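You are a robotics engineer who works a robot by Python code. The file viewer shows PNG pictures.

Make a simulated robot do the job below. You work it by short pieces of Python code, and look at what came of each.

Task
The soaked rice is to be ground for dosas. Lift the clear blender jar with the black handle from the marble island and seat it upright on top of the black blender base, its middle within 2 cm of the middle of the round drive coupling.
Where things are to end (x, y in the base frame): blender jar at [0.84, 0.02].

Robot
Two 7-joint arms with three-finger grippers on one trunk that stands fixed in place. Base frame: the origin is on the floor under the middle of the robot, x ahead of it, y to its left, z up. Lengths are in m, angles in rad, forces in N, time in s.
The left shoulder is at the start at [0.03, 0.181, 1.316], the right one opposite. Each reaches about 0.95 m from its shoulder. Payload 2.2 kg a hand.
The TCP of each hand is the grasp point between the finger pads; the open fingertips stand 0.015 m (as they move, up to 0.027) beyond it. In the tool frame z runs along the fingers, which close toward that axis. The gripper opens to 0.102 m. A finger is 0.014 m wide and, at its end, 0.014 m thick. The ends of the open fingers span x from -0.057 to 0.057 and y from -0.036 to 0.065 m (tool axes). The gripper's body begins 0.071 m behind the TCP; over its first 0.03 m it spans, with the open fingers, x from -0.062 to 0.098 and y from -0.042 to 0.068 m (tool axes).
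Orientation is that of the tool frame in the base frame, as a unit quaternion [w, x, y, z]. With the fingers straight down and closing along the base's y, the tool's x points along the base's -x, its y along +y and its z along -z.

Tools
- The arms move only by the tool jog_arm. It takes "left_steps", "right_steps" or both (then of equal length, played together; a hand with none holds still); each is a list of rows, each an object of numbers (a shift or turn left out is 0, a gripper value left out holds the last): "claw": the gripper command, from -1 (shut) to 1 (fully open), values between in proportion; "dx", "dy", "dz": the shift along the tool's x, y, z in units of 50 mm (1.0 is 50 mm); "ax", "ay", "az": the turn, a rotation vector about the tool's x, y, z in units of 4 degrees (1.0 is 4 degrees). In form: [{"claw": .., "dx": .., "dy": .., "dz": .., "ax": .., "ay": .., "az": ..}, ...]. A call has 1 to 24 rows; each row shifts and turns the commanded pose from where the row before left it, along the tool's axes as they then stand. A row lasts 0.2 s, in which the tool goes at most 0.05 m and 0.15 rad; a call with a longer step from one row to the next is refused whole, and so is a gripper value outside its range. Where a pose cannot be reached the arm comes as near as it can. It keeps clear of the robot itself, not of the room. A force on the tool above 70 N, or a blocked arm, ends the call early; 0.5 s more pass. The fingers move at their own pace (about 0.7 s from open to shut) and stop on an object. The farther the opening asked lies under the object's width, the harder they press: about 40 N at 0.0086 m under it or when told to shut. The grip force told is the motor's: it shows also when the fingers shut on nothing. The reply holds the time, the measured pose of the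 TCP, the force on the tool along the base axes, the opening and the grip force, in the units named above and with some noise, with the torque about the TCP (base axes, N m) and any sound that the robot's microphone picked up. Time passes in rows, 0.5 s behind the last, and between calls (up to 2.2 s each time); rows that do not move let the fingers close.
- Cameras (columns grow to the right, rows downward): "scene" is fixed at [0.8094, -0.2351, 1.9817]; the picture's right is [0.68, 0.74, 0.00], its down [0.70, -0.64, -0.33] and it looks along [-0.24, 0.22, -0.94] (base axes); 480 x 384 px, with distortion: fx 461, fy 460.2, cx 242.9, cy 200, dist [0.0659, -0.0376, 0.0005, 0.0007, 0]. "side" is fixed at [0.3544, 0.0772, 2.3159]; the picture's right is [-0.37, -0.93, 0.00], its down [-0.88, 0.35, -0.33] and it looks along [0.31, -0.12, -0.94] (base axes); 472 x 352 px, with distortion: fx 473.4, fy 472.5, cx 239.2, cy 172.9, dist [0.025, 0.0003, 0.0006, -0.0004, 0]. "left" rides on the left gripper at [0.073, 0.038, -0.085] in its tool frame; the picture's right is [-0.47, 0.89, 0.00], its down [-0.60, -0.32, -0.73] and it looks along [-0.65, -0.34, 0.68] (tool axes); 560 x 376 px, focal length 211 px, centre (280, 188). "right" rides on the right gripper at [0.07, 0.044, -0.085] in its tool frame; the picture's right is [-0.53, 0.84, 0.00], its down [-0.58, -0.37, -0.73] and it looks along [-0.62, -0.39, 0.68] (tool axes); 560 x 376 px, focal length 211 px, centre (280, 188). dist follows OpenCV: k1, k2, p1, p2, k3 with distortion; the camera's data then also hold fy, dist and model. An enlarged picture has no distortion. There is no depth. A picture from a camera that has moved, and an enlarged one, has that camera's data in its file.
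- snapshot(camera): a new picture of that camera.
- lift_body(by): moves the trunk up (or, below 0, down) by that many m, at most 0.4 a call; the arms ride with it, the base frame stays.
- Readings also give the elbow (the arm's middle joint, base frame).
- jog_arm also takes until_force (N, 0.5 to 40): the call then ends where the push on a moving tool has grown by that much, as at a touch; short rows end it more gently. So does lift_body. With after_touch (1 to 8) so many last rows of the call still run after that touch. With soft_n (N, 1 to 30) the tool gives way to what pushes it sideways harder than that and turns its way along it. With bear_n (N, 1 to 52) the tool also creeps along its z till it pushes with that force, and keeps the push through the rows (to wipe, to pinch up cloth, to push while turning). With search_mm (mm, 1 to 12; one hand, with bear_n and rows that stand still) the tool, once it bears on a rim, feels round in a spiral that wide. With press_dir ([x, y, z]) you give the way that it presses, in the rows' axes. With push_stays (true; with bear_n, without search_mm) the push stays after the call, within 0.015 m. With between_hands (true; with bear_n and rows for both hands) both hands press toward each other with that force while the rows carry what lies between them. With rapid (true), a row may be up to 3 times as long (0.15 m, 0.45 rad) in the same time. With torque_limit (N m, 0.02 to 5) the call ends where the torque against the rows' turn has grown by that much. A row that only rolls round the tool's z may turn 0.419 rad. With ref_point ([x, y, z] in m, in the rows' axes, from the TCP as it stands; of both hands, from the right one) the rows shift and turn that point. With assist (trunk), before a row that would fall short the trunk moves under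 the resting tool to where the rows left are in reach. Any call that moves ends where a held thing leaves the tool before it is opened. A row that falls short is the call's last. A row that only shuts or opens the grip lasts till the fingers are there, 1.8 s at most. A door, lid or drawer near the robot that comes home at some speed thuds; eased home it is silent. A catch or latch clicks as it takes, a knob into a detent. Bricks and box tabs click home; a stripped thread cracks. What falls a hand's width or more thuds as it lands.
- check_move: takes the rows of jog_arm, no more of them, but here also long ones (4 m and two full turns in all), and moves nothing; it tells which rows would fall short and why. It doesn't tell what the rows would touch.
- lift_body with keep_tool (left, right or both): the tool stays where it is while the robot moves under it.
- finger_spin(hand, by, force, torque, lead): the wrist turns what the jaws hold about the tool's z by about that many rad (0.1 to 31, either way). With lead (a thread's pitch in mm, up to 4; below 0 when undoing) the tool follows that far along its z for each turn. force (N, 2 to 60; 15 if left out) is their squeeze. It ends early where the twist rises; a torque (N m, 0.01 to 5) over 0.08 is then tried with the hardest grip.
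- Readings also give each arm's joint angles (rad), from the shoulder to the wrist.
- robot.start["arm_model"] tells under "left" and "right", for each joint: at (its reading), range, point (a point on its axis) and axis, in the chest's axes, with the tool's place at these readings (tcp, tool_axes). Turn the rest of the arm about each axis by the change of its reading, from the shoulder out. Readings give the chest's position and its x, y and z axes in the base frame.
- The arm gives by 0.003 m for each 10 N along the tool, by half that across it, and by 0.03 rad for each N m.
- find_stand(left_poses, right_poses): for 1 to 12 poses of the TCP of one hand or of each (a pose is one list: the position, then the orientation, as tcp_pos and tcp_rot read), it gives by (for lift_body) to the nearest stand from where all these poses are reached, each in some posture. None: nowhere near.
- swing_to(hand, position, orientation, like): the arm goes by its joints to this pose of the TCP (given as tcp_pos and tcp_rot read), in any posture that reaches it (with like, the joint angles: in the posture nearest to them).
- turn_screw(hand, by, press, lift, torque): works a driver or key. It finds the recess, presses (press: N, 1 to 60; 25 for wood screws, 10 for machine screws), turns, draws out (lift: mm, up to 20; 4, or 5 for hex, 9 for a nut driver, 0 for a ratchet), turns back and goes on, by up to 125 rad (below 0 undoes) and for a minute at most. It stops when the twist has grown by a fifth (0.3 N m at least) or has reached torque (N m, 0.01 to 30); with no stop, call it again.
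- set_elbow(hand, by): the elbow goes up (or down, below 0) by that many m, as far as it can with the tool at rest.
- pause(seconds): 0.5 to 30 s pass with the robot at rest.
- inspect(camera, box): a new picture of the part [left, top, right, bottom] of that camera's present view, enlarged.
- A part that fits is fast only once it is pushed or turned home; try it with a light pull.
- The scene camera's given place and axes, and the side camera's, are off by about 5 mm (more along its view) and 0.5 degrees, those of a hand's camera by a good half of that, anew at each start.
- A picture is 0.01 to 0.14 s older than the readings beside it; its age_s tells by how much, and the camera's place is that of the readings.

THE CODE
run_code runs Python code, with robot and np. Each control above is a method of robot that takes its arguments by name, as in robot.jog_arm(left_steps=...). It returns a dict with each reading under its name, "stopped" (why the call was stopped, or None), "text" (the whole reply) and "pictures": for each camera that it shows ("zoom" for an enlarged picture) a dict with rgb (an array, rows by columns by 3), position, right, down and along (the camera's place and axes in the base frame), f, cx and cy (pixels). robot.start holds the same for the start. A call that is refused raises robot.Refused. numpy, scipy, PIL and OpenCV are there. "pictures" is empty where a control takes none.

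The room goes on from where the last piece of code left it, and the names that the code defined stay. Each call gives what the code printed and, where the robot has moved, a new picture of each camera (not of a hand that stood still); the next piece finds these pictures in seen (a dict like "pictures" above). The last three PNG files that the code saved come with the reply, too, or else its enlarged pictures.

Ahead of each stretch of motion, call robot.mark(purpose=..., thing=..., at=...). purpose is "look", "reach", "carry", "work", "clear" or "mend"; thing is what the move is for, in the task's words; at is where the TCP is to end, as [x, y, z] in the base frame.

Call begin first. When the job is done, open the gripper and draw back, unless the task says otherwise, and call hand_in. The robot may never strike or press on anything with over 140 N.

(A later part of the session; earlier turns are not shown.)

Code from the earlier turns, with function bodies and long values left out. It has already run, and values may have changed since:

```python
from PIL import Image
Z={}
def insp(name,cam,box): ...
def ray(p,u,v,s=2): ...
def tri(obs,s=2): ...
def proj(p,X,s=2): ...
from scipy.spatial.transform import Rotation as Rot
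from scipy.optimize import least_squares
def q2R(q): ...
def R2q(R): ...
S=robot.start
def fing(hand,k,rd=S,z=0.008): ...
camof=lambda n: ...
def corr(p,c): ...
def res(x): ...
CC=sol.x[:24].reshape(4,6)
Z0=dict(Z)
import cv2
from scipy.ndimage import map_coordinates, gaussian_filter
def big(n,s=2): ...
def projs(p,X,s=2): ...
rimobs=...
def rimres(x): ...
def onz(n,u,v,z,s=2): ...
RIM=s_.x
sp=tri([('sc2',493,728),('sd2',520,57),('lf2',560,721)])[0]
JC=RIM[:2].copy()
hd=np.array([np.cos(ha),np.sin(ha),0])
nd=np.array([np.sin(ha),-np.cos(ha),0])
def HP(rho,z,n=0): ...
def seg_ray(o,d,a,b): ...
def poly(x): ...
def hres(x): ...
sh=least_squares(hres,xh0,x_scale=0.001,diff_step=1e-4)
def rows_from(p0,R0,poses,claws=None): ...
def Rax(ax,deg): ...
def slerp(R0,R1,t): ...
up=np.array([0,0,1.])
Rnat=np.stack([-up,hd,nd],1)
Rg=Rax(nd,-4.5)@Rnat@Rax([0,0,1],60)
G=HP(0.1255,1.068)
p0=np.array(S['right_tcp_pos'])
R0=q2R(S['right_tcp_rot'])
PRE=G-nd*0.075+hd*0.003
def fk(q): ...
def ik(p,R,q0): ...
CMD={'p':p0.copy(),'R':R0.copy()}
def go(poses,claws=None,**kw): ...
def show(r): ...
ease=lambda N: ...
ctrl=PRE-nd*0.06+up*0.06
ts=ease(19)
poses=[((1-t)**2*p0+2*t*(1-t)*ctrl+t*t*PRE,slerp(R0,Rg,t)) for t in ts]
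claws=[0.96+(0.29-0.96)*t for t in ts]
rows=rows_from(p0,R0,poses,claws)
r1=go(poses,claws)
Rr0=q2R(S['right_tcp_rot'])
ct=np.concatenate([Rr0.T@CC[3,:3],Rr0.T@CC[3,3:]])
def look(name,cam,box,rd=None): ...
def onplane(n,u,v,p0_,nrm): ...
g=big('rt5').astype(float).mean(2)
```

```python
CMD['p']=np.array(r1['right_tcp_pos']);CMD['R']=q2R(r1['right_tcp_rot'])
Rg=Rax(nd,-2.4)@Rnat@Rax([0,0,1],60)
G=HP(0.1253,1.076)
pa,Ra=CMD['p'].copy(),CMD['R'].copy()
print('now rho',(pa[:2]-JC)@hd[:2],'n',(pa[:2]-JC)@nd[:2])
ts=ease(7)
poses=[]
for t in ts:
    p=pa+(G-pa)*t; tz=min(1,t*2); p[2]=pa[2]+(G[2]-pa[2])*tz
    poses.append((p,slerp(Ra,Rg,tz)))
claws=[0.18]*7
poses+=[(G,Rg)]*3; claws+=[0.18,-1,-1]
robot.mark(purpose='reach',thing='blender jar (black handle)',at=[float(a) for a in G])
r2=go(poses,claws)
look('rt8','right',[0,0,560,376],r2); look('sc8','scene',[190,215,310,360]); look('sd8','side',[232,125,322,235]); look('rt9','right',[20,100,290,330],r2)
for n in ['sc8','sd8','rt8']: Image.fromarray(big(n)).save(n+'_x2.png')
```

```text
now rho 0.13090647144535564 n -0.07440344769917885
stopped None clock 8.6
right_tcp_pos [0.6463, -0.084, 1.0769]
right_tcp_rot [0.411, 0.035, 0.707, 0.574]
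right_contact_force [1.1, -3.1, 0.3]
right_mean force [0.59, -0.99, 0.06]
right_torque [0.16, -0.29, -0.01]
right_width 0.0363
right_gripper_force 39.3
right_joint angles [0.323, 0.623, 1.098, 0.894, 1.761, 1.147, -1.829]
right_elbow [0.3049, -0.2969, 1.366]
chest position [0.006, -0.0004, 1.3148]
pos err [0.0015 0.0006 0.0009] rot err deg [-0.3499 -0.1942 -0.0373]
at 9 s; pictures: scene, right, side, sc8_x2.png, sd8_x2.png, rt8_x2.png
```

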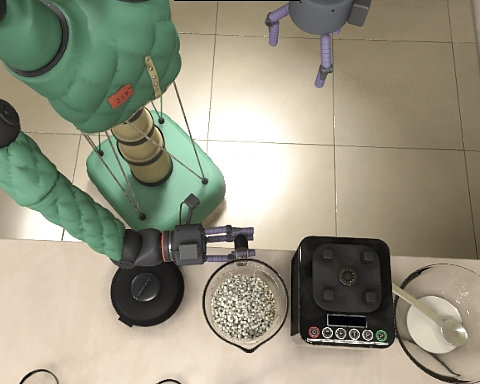

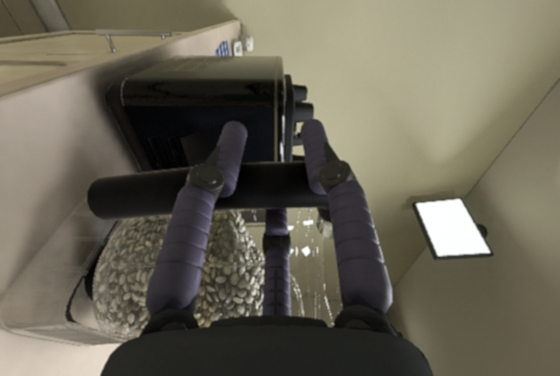

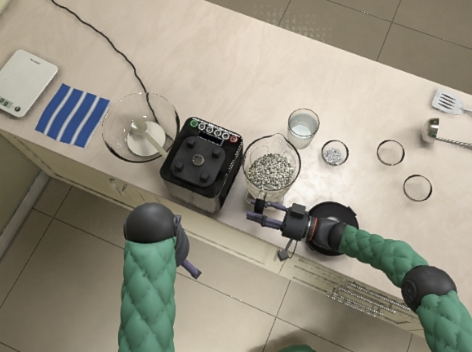

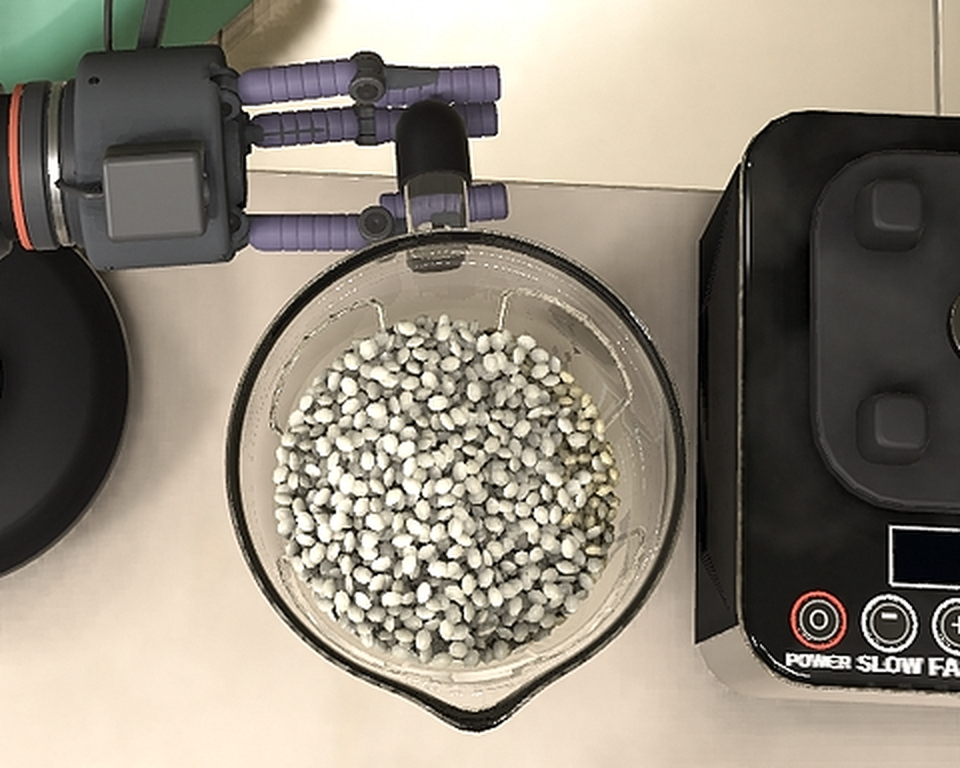

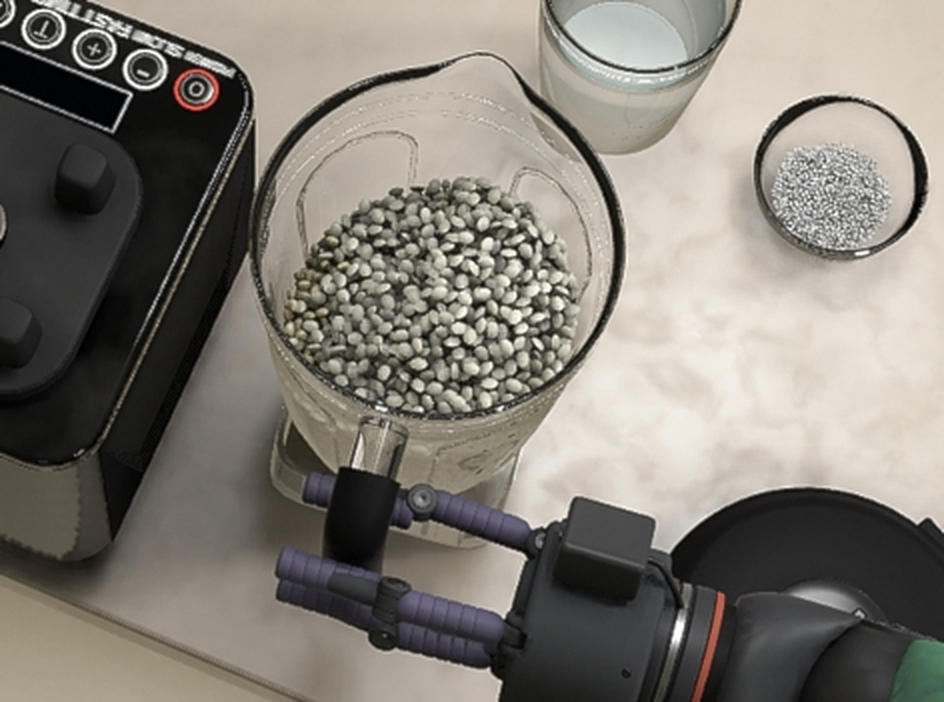

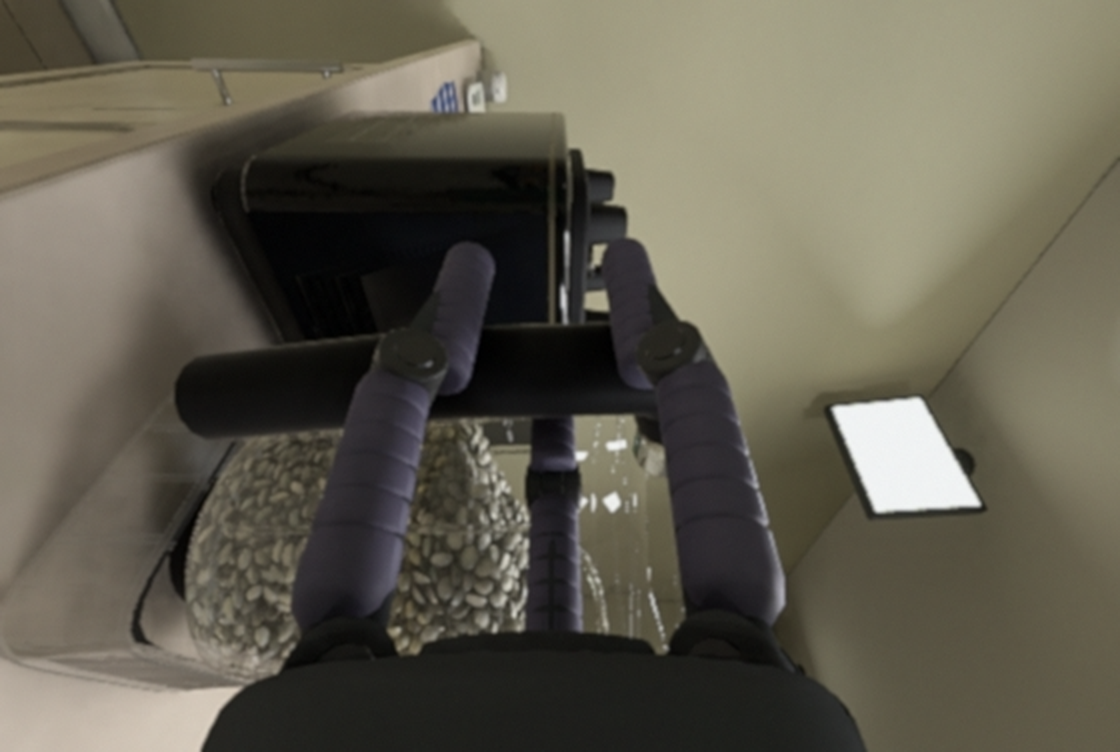

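```python
robot.mark(purpose='carry',thing='blender jar',at=[0.748,0.105,1.278])
Pg=np.array(r2['right_tcp_pos']);Rgm=q2R(r2['right_tcp_rot'])
ts=ease(7)
poses=[(G+up*0.055*t,Rax(nd,-3.0*min(1,t*4))@Rg) for t in ts]+[(G+up*0.055,Rax(nd,-3.0)@Rg)]*2
r3=go(poses)
print('tool turn since grasp',np.degrees(Rot.from_matrix(q2R(r3['right_tcp_rot'])@Rgm.T).as_rotvec())@np.stack([hd,nd,up],1))
look('rt10','right',[0,0,560,376],r3); look('sc9','scene',[190,215,310,360]); look('sd9','side',[232,115,322,225]); look('lf4','left',[150,112,262,242])
for n in ['sc9','lf4','rt10']: Image.fromarray(big(n)).save(n+'_x2.png')
```

```text
stopped stopped in row 9 (right hand): the held thing left the tool; the commanded pose is now the measured one clock 11.5
right_tcp_pos [0.645, -0.0843, 1.1267]
right_tcp_rot [0.403, 0.047, 0.706, 0.581]
right_contact_force [-1.6, 0.1, -9.7]
right_mean force [-0.64, -0.2, -12.77]
right_torque [0.74, 0.86, -0.03]
right_width 0.0443
right_gripper_force 39.8
right_joint angles [0.291, 0.475, 1.112, 0.991, 1.775, 1.126, -1.763]
right_elbow [0.2912, -0.2958, 1.4075]
chest position [0.0062, 0.0001, 1.3148]
pos err [ 0.0002  0.0003 -0.0043] rot err deg [ 2.7462  3.5173 -0.1565]
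tool turn since grasp [-0.1179  1.8317 -0.1203]
at 12 s; pictures: scene, right, side, sc9_x2.png, lf4_x2.png, rt10_x2.png
```

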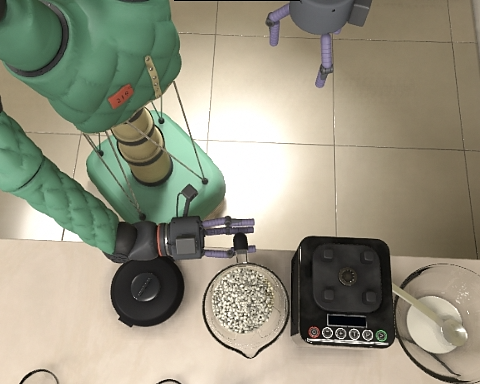

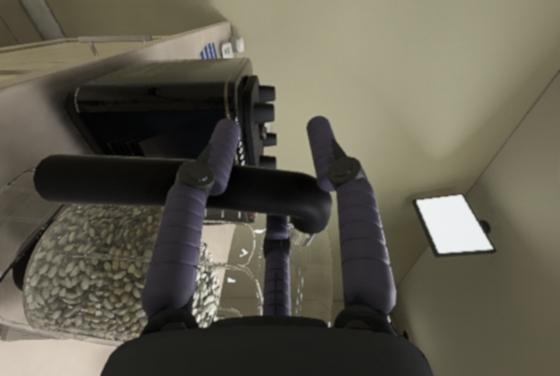

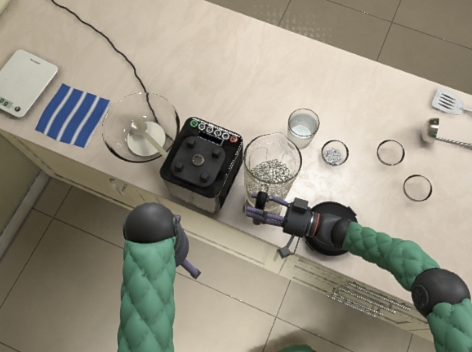

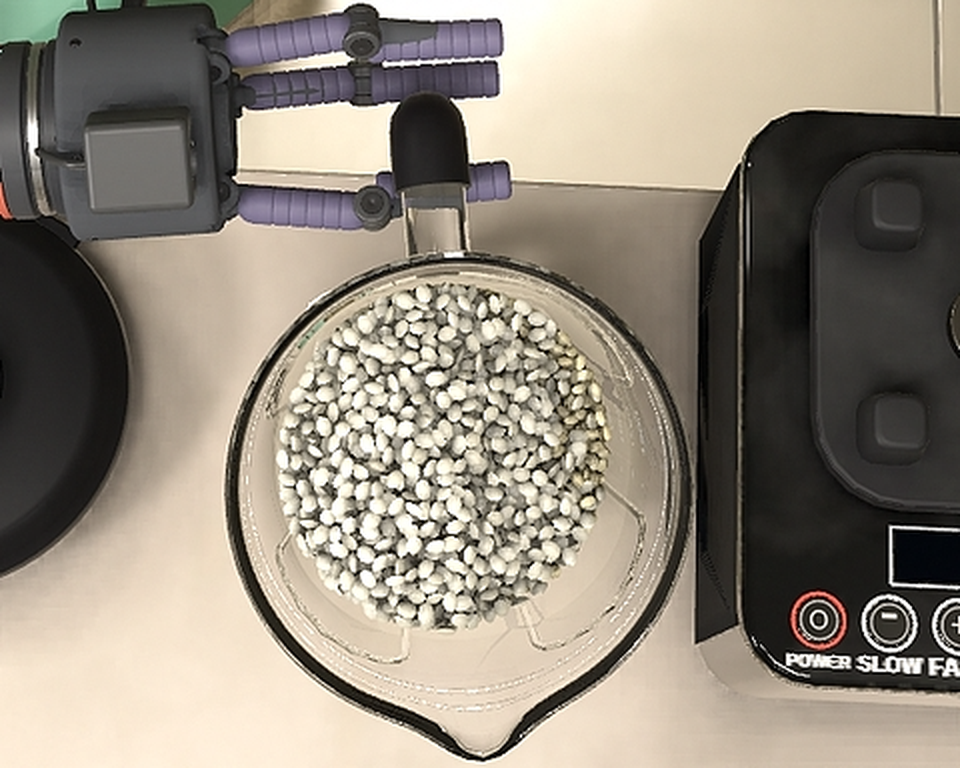

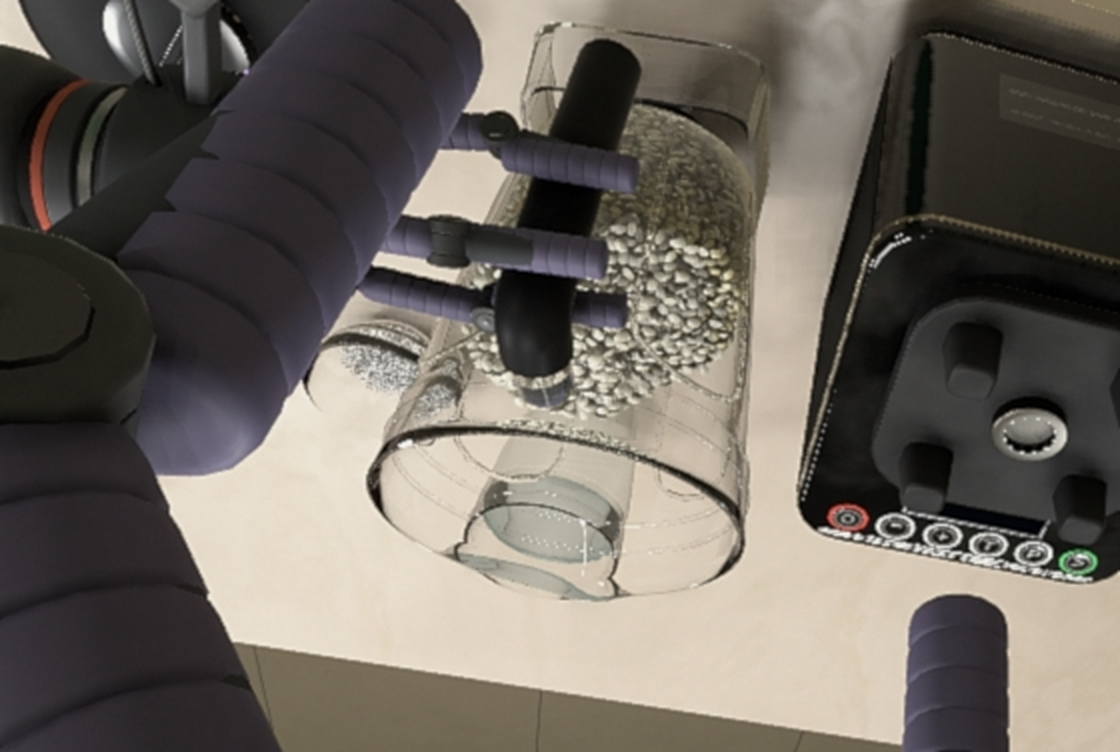

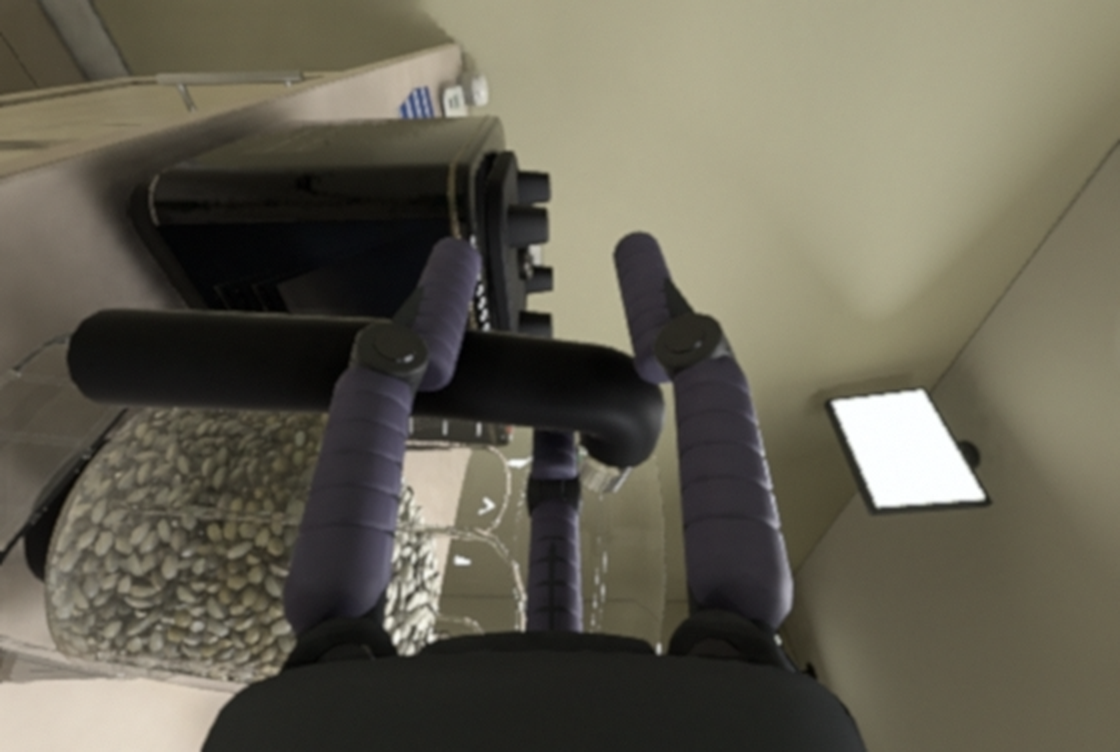

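```python
print(r3['text'])
look('rt11','right',[0,120,150,360],r3); look('rt12','right',[170,110,370,270],r3)
for n in ['sd9','rt11','rt12']: Image.fromarray(big(n)).save(n+'_x2.png')
```

```text
clock: 11.5
left_tcp_pos: [0.5517, 0.1444, 1.4006]
left_tcp_rot: [-0.002, 0.0, 1.0, 0.0]
left_contact_force: [-0.3, -0.4, -0.3]
left_mean force: [0.0, 0.09, 0.28]
left_torque: [0.01, 0.0, -0.01]
left_width: 0.0999
left_gripper_force: 0.1
left_joint angles: [-0.269, 0.445, -0.035, 1.388, -0.34, 1.445, 0.328]
left_elbow: [0.2128, 0.2462, 1.6403]
right_tcp_pos: [0.645, -0.0843, 1.1267]
right_tcp_rot: [0.403, 0.047, 0.706, 0.581]
right_contact_force: [-1.6, 0.1, -9.7]
right_mean force: [-0.64, -0.2, -12.77]
right_torque: [0.74, 0.86, -0.03]
right_width: 0.0443
right_gripper_force: 39.8
right_joint angles: [0.291, 0.475, 1.112, 0.991, 1.775, 1.126, -1.763]
right_elbow: [0.2912, -0.2958, 1.4075]
right joints allow a turn about the tool's z of: [4.887, -1.396]
trunk travel left (down, up): [-0.4, 0.14]
chest position: [0.0062, 0.0001, 1.3148]
chest axes: [[1.0, 0.0, -0.0039], [0.0, 1.0, 0.0003], [0.0039, -0.0003, 1.0]]
stopped in row 9 (right hand): the held thing left the tool; the commanded pose is now the measured one
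at 15 s; pictures: sd9_x2.png, rt11_x2.png, rt12_x2.png
```

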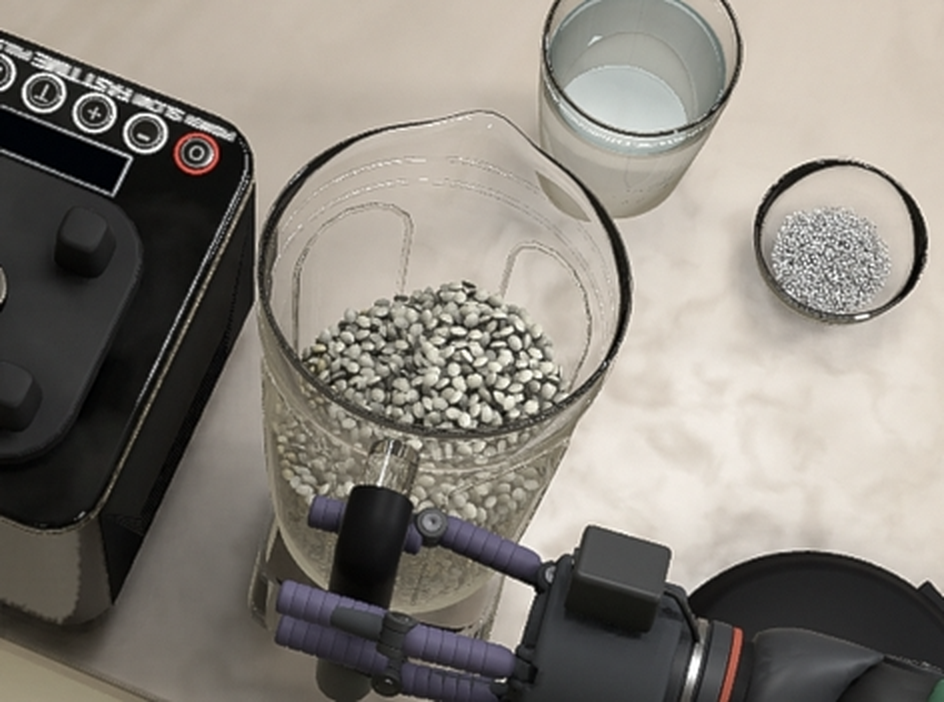

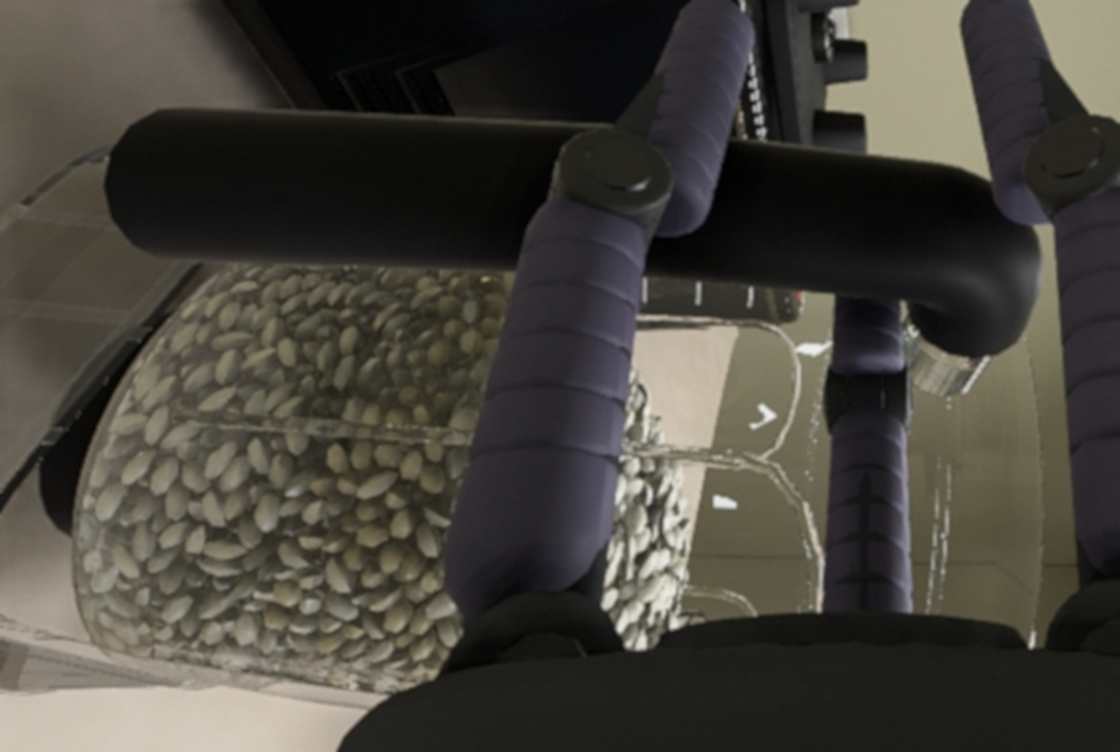

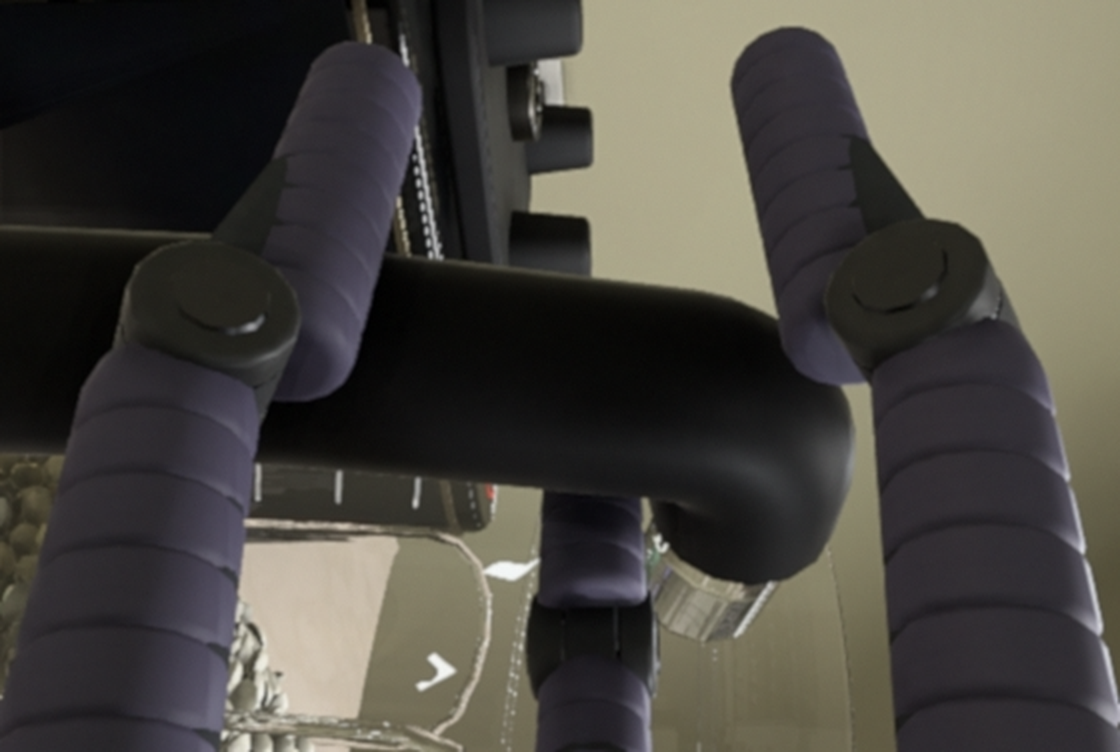

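```python
ZT=0.900
RJ0=np.stack([-hd,nd,up],1); OJ0=np.array([JC[0],JC[1],ZT]); print(np.linalg.det(RJ0))
toJ=lambda X:RJ0.T@(np.array(X)-OJ0)
FE={'spout':toJ(sp),'hstart':toJ([0.665,-0.0993,1.1302]),'hbot':toJ(HP(0.1055,0.975))}
HJ=np.array([toJ(HP(a,b)) for a,b in [(0.1055,0.975),(0.1170,1.049),(0.119,1.106)]])
def segd(o,d,a,b):
    e=b-a; n=np.cross(d,e); return abs((a-o)@n)/np.linalg.norm(n)
def fitjar(rim,pts,hs,x0):
    def f(x):
        R=Rot.from_rotvec(x[3:]).as_matrix()@RJ0; O=x[:3]; r=[]
        c=O+R@[0,0,RIM[2]-ZT]
        for n,L in rim.items():
            for u,v in L:
                X=onplane(n,u,v,c,R[:,2]); r.append((np.linalg.norm(X-c)-RIM[3])/0.001)
        for k,n,u,v in pts:
            o,d=ray(Z[n],u,v); X=O+R@FE[k]-o; r+=list((X-d*(X@d))/0.0015)
        for n,seg,u,v in hs:
            o,d=ray(Z[n],u,v); r.append((segd(o,d,O+R@HJ[seg],O+R@HJ[seg+1])-0.013)/0.0007)
        return np.array(r)
    s=least_squares(f,x0,loss='soft_l1',x_scale=[.001]*3+[.01]*3)
    R=Rot.from_rotvec(s.x[3:]).as_matrix()@RJ0
    print('origin',s.x[:3],'axis',R[:,2],'tilt',np.degrees(np.arccos(R[2,2])),'yaw',np.degrees(np.arctan2(R[1,0],R[0,0])),'rms',np.sqrt(np.mean(s.fun**2)))
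    return s.x[:3],R,s
O3,RJ3,s3=fitjar({'sc9':[(231,500),(688,500),(450,257),(290,325),(620,330),(270,625),(650,635)],'sd9':[(260,270),(627,275),(450,432),(320,385),(570,395),(330,158),(575,180)],'lf4':[(372,490),(420,433),(520,428),(640,447),(720,490),(743,535),(700,585),(420,543)]},
 [('spout','sc9',482,759),('spout','sd9',480,111),('hstart','sc9',434,185),('hstart','sd9',382,487),('hstart','lf4',534,376),('hbot','lf4',610,70)],
 [('rt12',1,450,261),('rt12',1,650,284),('rt12',1,400,468),('rt12',1,600,490),('rt11',0,250,111),('rt11',0,500,119),('rt11',0,250,263),('rt11',0,450,270)],np.array([*OJ0,0,0,0]))
print(s3.fun.round(1))
for a in (-1,1):
    for b in(-1,1): print('foot corner',O3+RJ3@[a*0.058,b*0.05,0])
for k in 'ABC':
    X=RJ3.T@(fing('right',k,r3,0)-O3); print(k,'rho',-X[0],'z',X[2]+ZT,'n',X[1])
```

```text
1.0
origin [ 0.7101 -0.1388  0.914 ] axis [ 0.1707 -0.1238  0.9775] tilt 12.173459081103056 yaw -37.80801078613827 rms 1.414218722800725
[-0.4 -0.1 -1.2  1.  -2.3  0.8  3.3  0.3 -0.3 -0.7 -0.  -1.5 -2.5 -0.7  0.5  2.1  0.1  4.3  3.4 -0.1  1.8  1.1  1.1  1.3  0.  -0.3 -2.2  0.4  0.5
  0.9  0.  -0.4  0.9 -0.3 -0.6  1.6 -1.9 -0.6  1.9 -1.3  0.  -0.1 -0.2  0.6  1.6  1.1 -0.5  0.4]
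foot corner [ 0.6348 -0.1436  0.9266]
foot corner [ 0.6959 -0.0645  0.9259]
foot corner [ 0.7243 -0.2131  0.9021]
foot corner [ 0.7855 -0.134   0.9015]
A rho 0.14771661407635625 z 1.111315403050969 n 0.0019000220228636068
B rho 0.13626936288746036 z 1.062141795495721 n 0.0021902981341117254
C rho 0.0994103817514438 z 1.0966377535128107 n 0.0014080640911457534
at 15 s; pictures: none, as the robot has not moved
```

```python
CMD['p']=np.array(r3['right_tcp_pos'])+up*0.0015; CMD['R']=Rax(nd,-1.9)@q2R(r3['right_tcp_rot'])
pa,Ra=CMD['p'].copy(),CMD['R'].copy()
Cc=fing('right','C',r3,0)+up*0.0015
ts=ease(9)
poses=[(Cc+Rax(nd,-16*t)@(pa-Cc)+up*0.012*t,Rax(nd,-16*t)@Ra) for t in ts]
poses+=[poses[-1]]*3
robot.mark(purpose='mend',thing='blender jar',at=[float(a) for a in poses[-1][0]])
r4=go(poses)
print('tool turn since grasp',np.degrees(Rot.from_matrix(q2R(r4['right_tcp_rot'])@Rgm.T).as_rotvec())@np.stack([hd,nd,up],1))
look('rt13','right',[0,0,560,376],r4); look('sc10','scene',[190,215,310,360]); look('sd10','side',[232,115,322,225]); look('lf5','left',[150,112,262,242])
for n in ['sc10','lf5','sd10']: Image.fromarray(big(n)).save(n+'_x2.png')
```

```text
stopped None clock 17.1
right_tcp_pos [0.6467, -0.0845, 1.129]
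right_tcp_rot [0.472, -0.041, 0.706, 0.526]
right_contact_force [0.2, -0.3, -16.4]
right_mean force [-0.09, -0.08, -16.76]
right_torque [1.27, 1.56, -0.01]
right_width 0.044
right_gripper_force 40.1
right_joint angles [0.29, 0.45, 1.155, 0.955, 1.77, 1.121, -1.997]
right_elbow [0.2884, -0.2944, 1.4051]
chest position [0.0071, -0.0008, 1.3141]
pos err [ 0.0007  0.0006 -0.0032] rot err deg [ 2.2135  2.8537 -0.0206]
tool turn since grasp [ -0.0918 -12.4571  -0.12  ]
at 18 s; pictures: scene, right, side, sc10_x2.png, lf5_x2.png, sd10_x2.png
```

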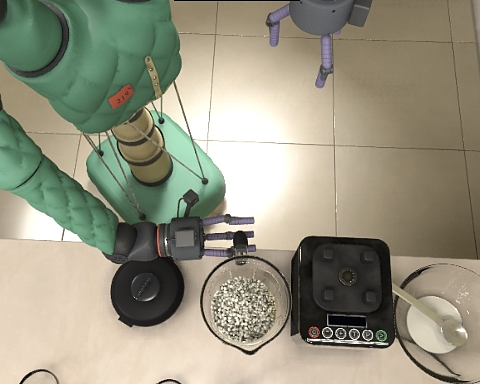

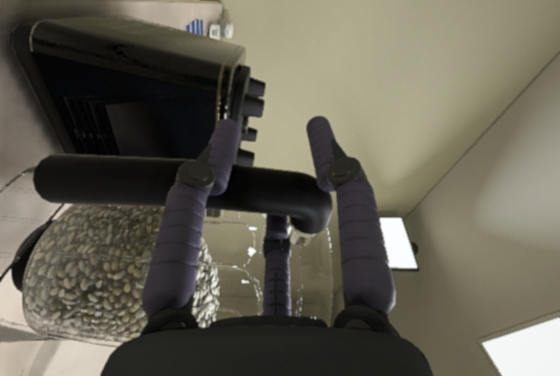

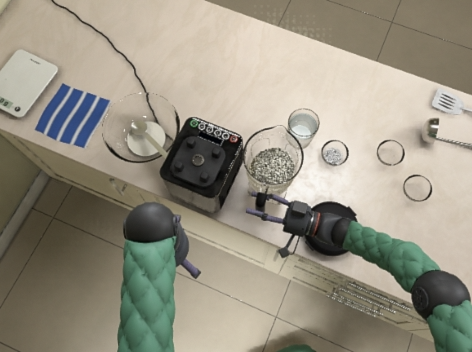

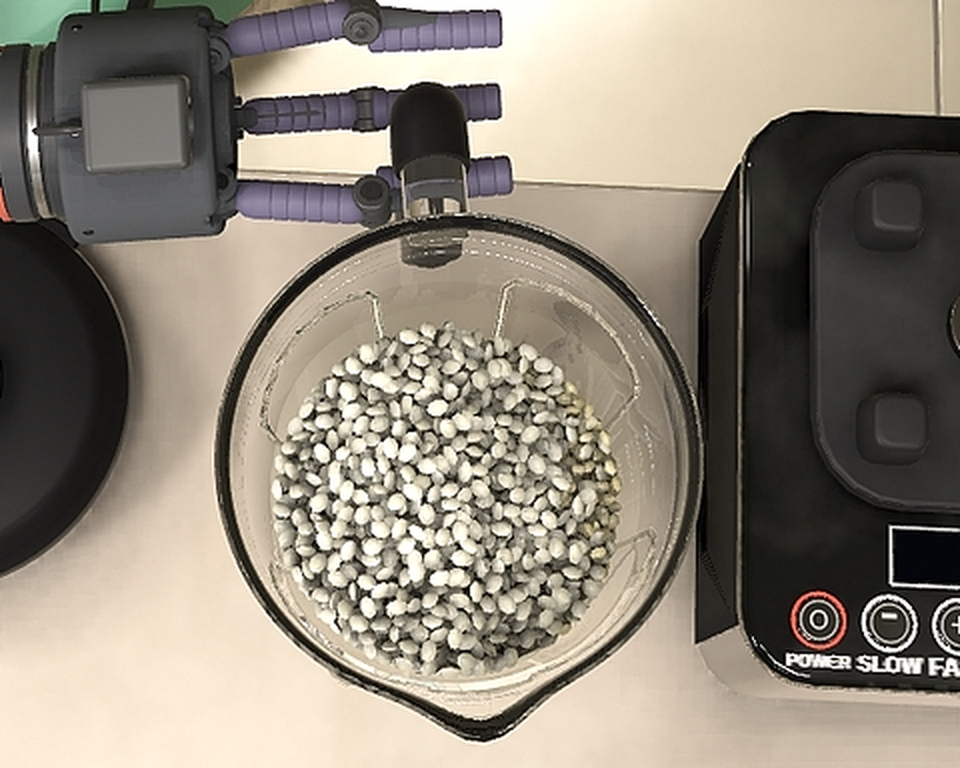

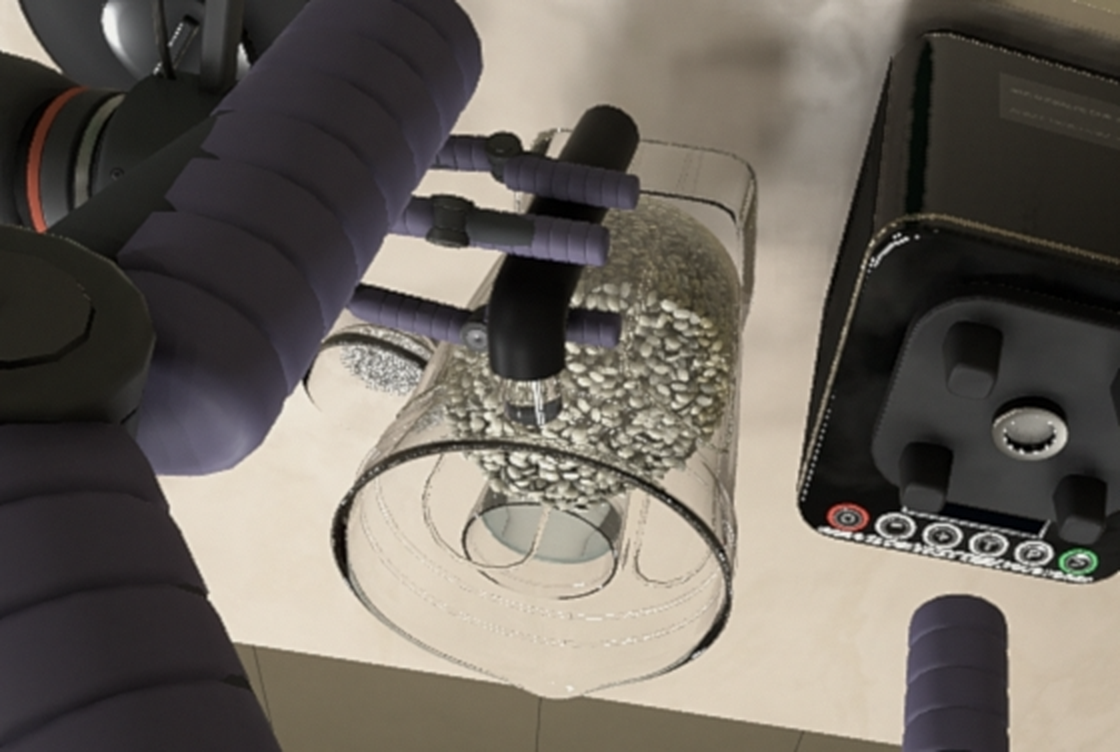

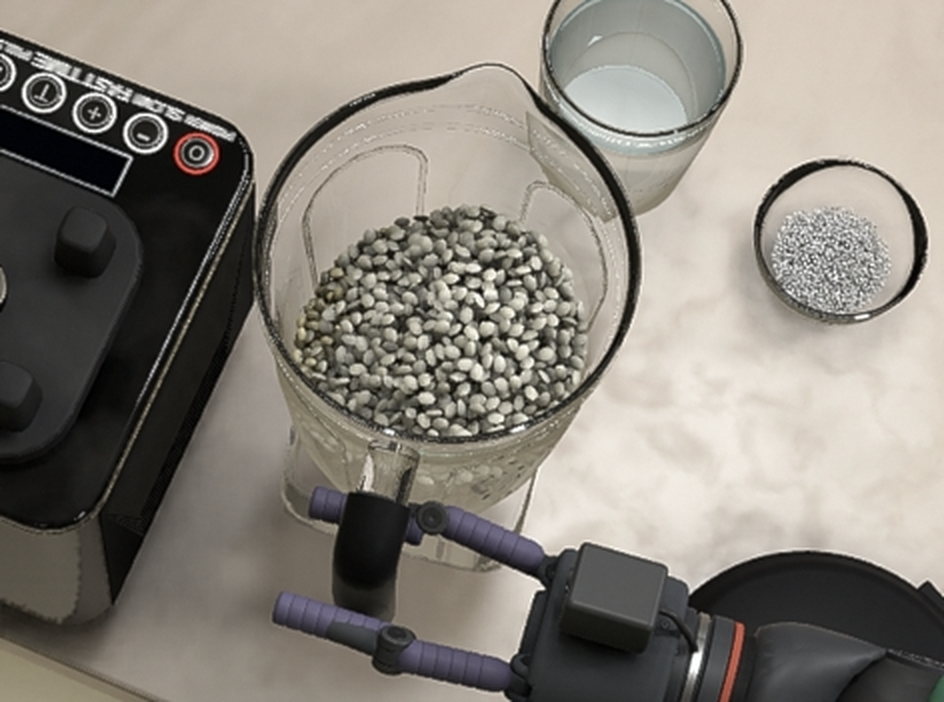

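```python
O4,RJ4,s4=fitjar({'sc10':[(221,480),(698,475),(450,220),(280,300),(625,295),(265,612),(660,615)],'sd10':[(261,262),(634,265),(450,438),(320,385),(570,402),(320,130),(590,150)],'lf5':[(339,530),(380,460),(480,445),(600,457),(690,505),(728,585),(690,656),(385,622)]},
 [('spout','sc10',483,741),('spout','sd10',492,65),('hstart','sc10',432,160),('hstart','sd10',381,497),('hstart','lf5',527,378),('hbot','lf5',607,135)],
 [],np.array([*OJ0,0,0,0]))
print(s4.fun.round(1))
# pose predicted from the former in-hand pose
def T(rd): return np.array(rd['right_tcp_pos']),q2R(rd['right_tcp_rot'])
p3,R3=T(r3);p4,R4=T(r4)
print('pred',p4+R4@R3.T@(O3-p3),(R4@R3.T@RJ3)[:,2])
a=Z['rt10']['rgb'];b=Z['rt13']['rgb']
ga=cv2.cvtColor(a,cv2.COLOR_RGB2GRAY)[215:325,35:140].astype(np.float32);gb=cv2.cvtColor(b,cv2.COLOR_RGB2GRAY)[215:325,35:140].astype(np.float32)
print('shift in hand camera',cv2.phaseCorrelate(ga,gb,cv2.createHanningWindow(ga.shape[::-1],cv2.CV_32F)))
# same fit on the start pictures, as a check of the method's bias
O0,RJ00,s0=fitjar(rimobs,[('spout','sc2',493,728),('spout','sd2',520,57),('hstart','sc2',446,128),('hstart','sd2',394,517),('hstart','lf2',534,351),('hbot','lf2',620,82)],[],np.array([*OJ0,0,0,0]))
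look('sd11','side',[238,185,298,225]); look('lf6','left',[190,120,250,170])
def footline(O,R,a=0.058,rc=0.015,z=0):
    L=[]
    for k,(sx,sy) in enumerate([(1,1),(-1,1),(-1,-1),(1,-1)]):
        for t in np.linspace(0,np.pi/2,6)+k*np.pi/2:
            L.append([sx*(a-rc)+rc*np.cos(t),sy*(a-rc)+rc*np.sin(t),z])
    return O+np.array(L)@R.T
for n,O,R in[('sd11',O4,RJ4),('lf6',O4,RJ4),('rt6',OJ0,RJ0)]:
    im=big(n); cv2.polylines(im,[projs(Z[n],footline(O,R)).astype(np.int32)],True,(255,0,0),1); Image.fromarray(im).save('ov_'+n+'.png')
```

```text
origin [ 0.7516 -0.1766  0.9422] axis [-0.0208  0.0465  0.9987] tilt 2.917444217076359 yaw -37.78192746526301 rms 1.3282924249189187
[-0.2  0.7  0.7  0.3 -0.7  1.6  4.1 -1.4 -1.4 -0.9 -2.4  1.  -0.6 -1.6 -0.9  2.6 -2.   1.5  2.7 -0.   1.6  0.7  1.7  0.9  0.   0.5 -1.4  0.6  1.3
 -0.1 -0.3  0.4  0.6  0.  -1.1  0.5 -1.1 -0.2 -0.3  0.1]
pred [ 0.7508 -0.1701  0.9439] [-0.0231  0.0306  0.9993]
shift in hand camera ((-0.5862093178893986, 0.7124895480998603), 0.8110316414891937)
origin [ 0.7448 -0.1648  0.9004] axis [-0.0075  0.01    0.9999] tilt 0.7150667305944857 yaw -38.47827333940983 rms 0.9542353687786511
at 20 s; pictures: ov_sd11.png, ov_lf6.png, ov_rt6.png
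```

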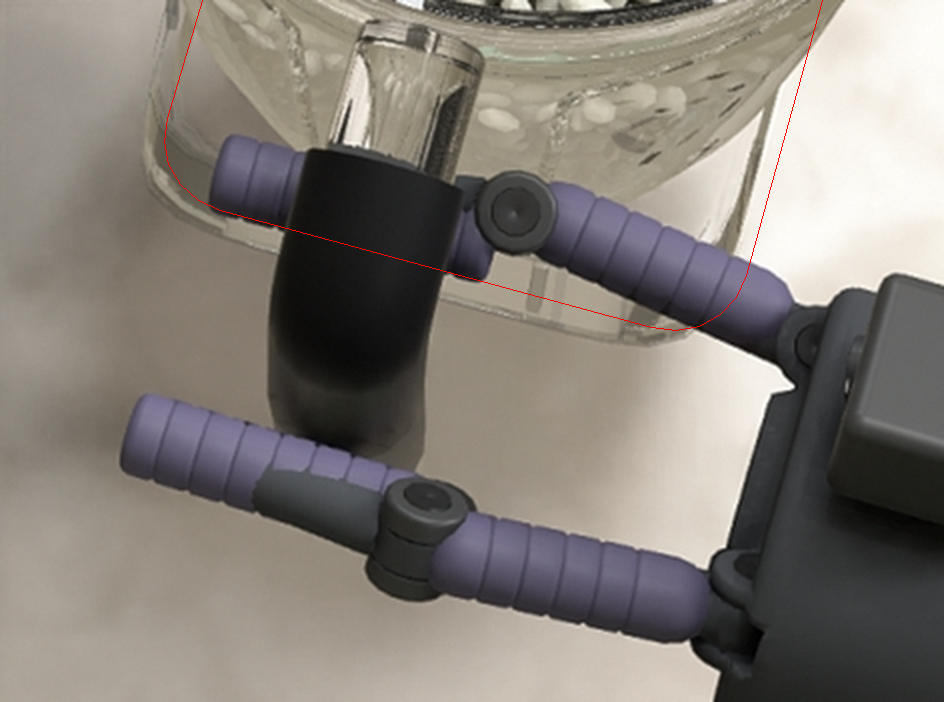

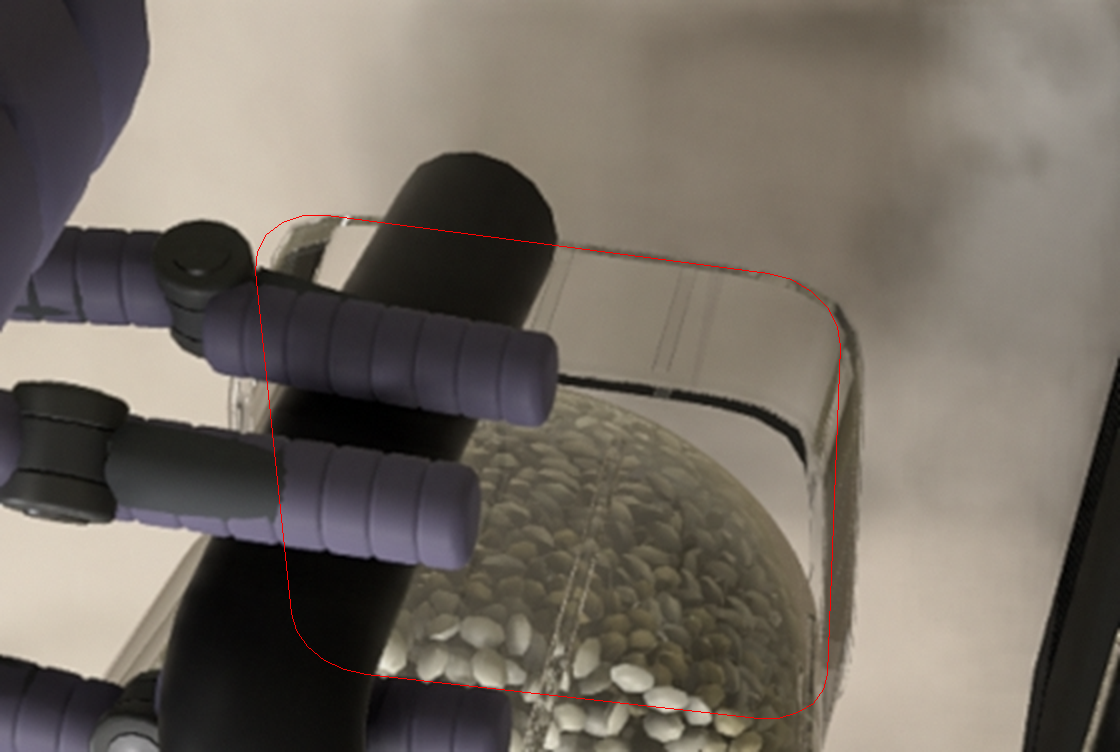

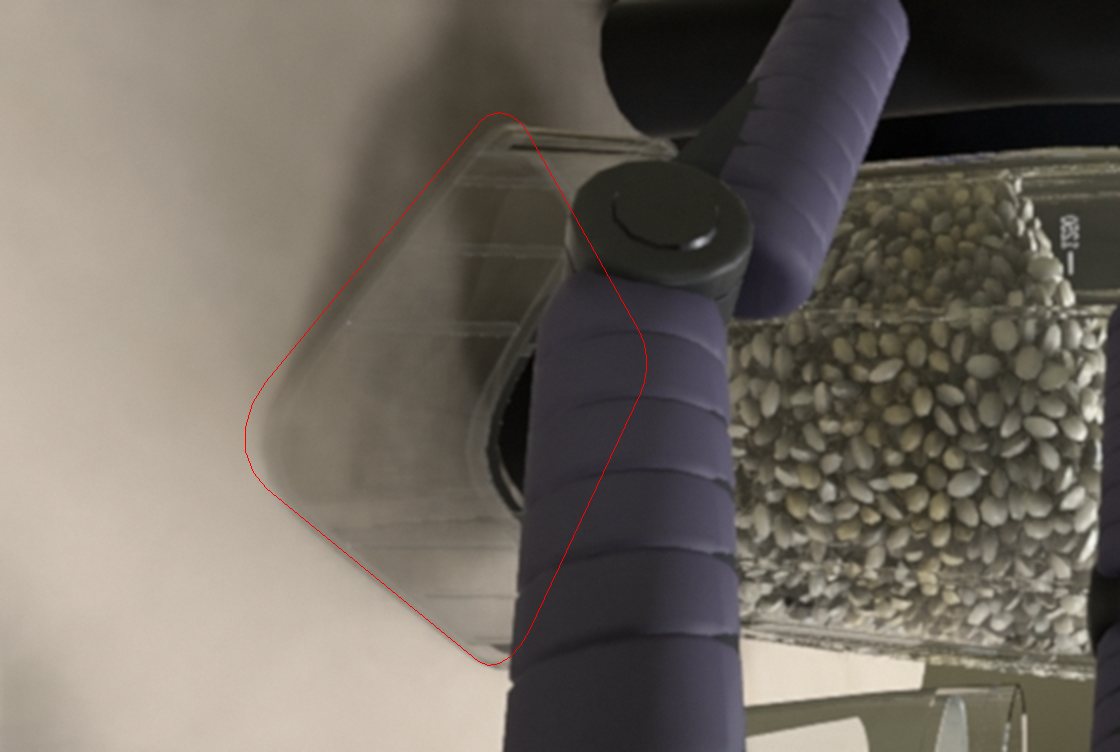

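```python
def crop(n,box,k=3,lines=(),name=None,gamma=1.0):
    im=big(n); l,t,r_,b=box
    c=cv2.resize(im[t:b,l:r_],None,fx=k,fy=k,interpolation=cv2.INTER_CUBIC)
    if gamma!=1: c=(255*(c/255.)**gamma).astype(np.uint8)
    for L,col in lines:
        uv=(projs(Z[n],L)-[l,t]+0.5)*k-0.5
        cv2.polylines(c,[(uv*16).astype(np.int32)],True,col,1,cv2.LINE_AA,4)
    Image.fromarray(c).save((name or 'cr_'+n)+'.png')
F0=footline(OJ0,RJ0)
crop('sd2',(260,430,600,640),3,[(F0,(255,0,0))])
crop('lf2',(480,40,820,300),3,[(F0,(255,0,0))])
crop('rt2',(220,120,560,420),3,[(F0,(255,0,0))])
```

```text
at 20 s; pictures: cr_sd2.png, cr_lf2.png, cr_rt2.png
```

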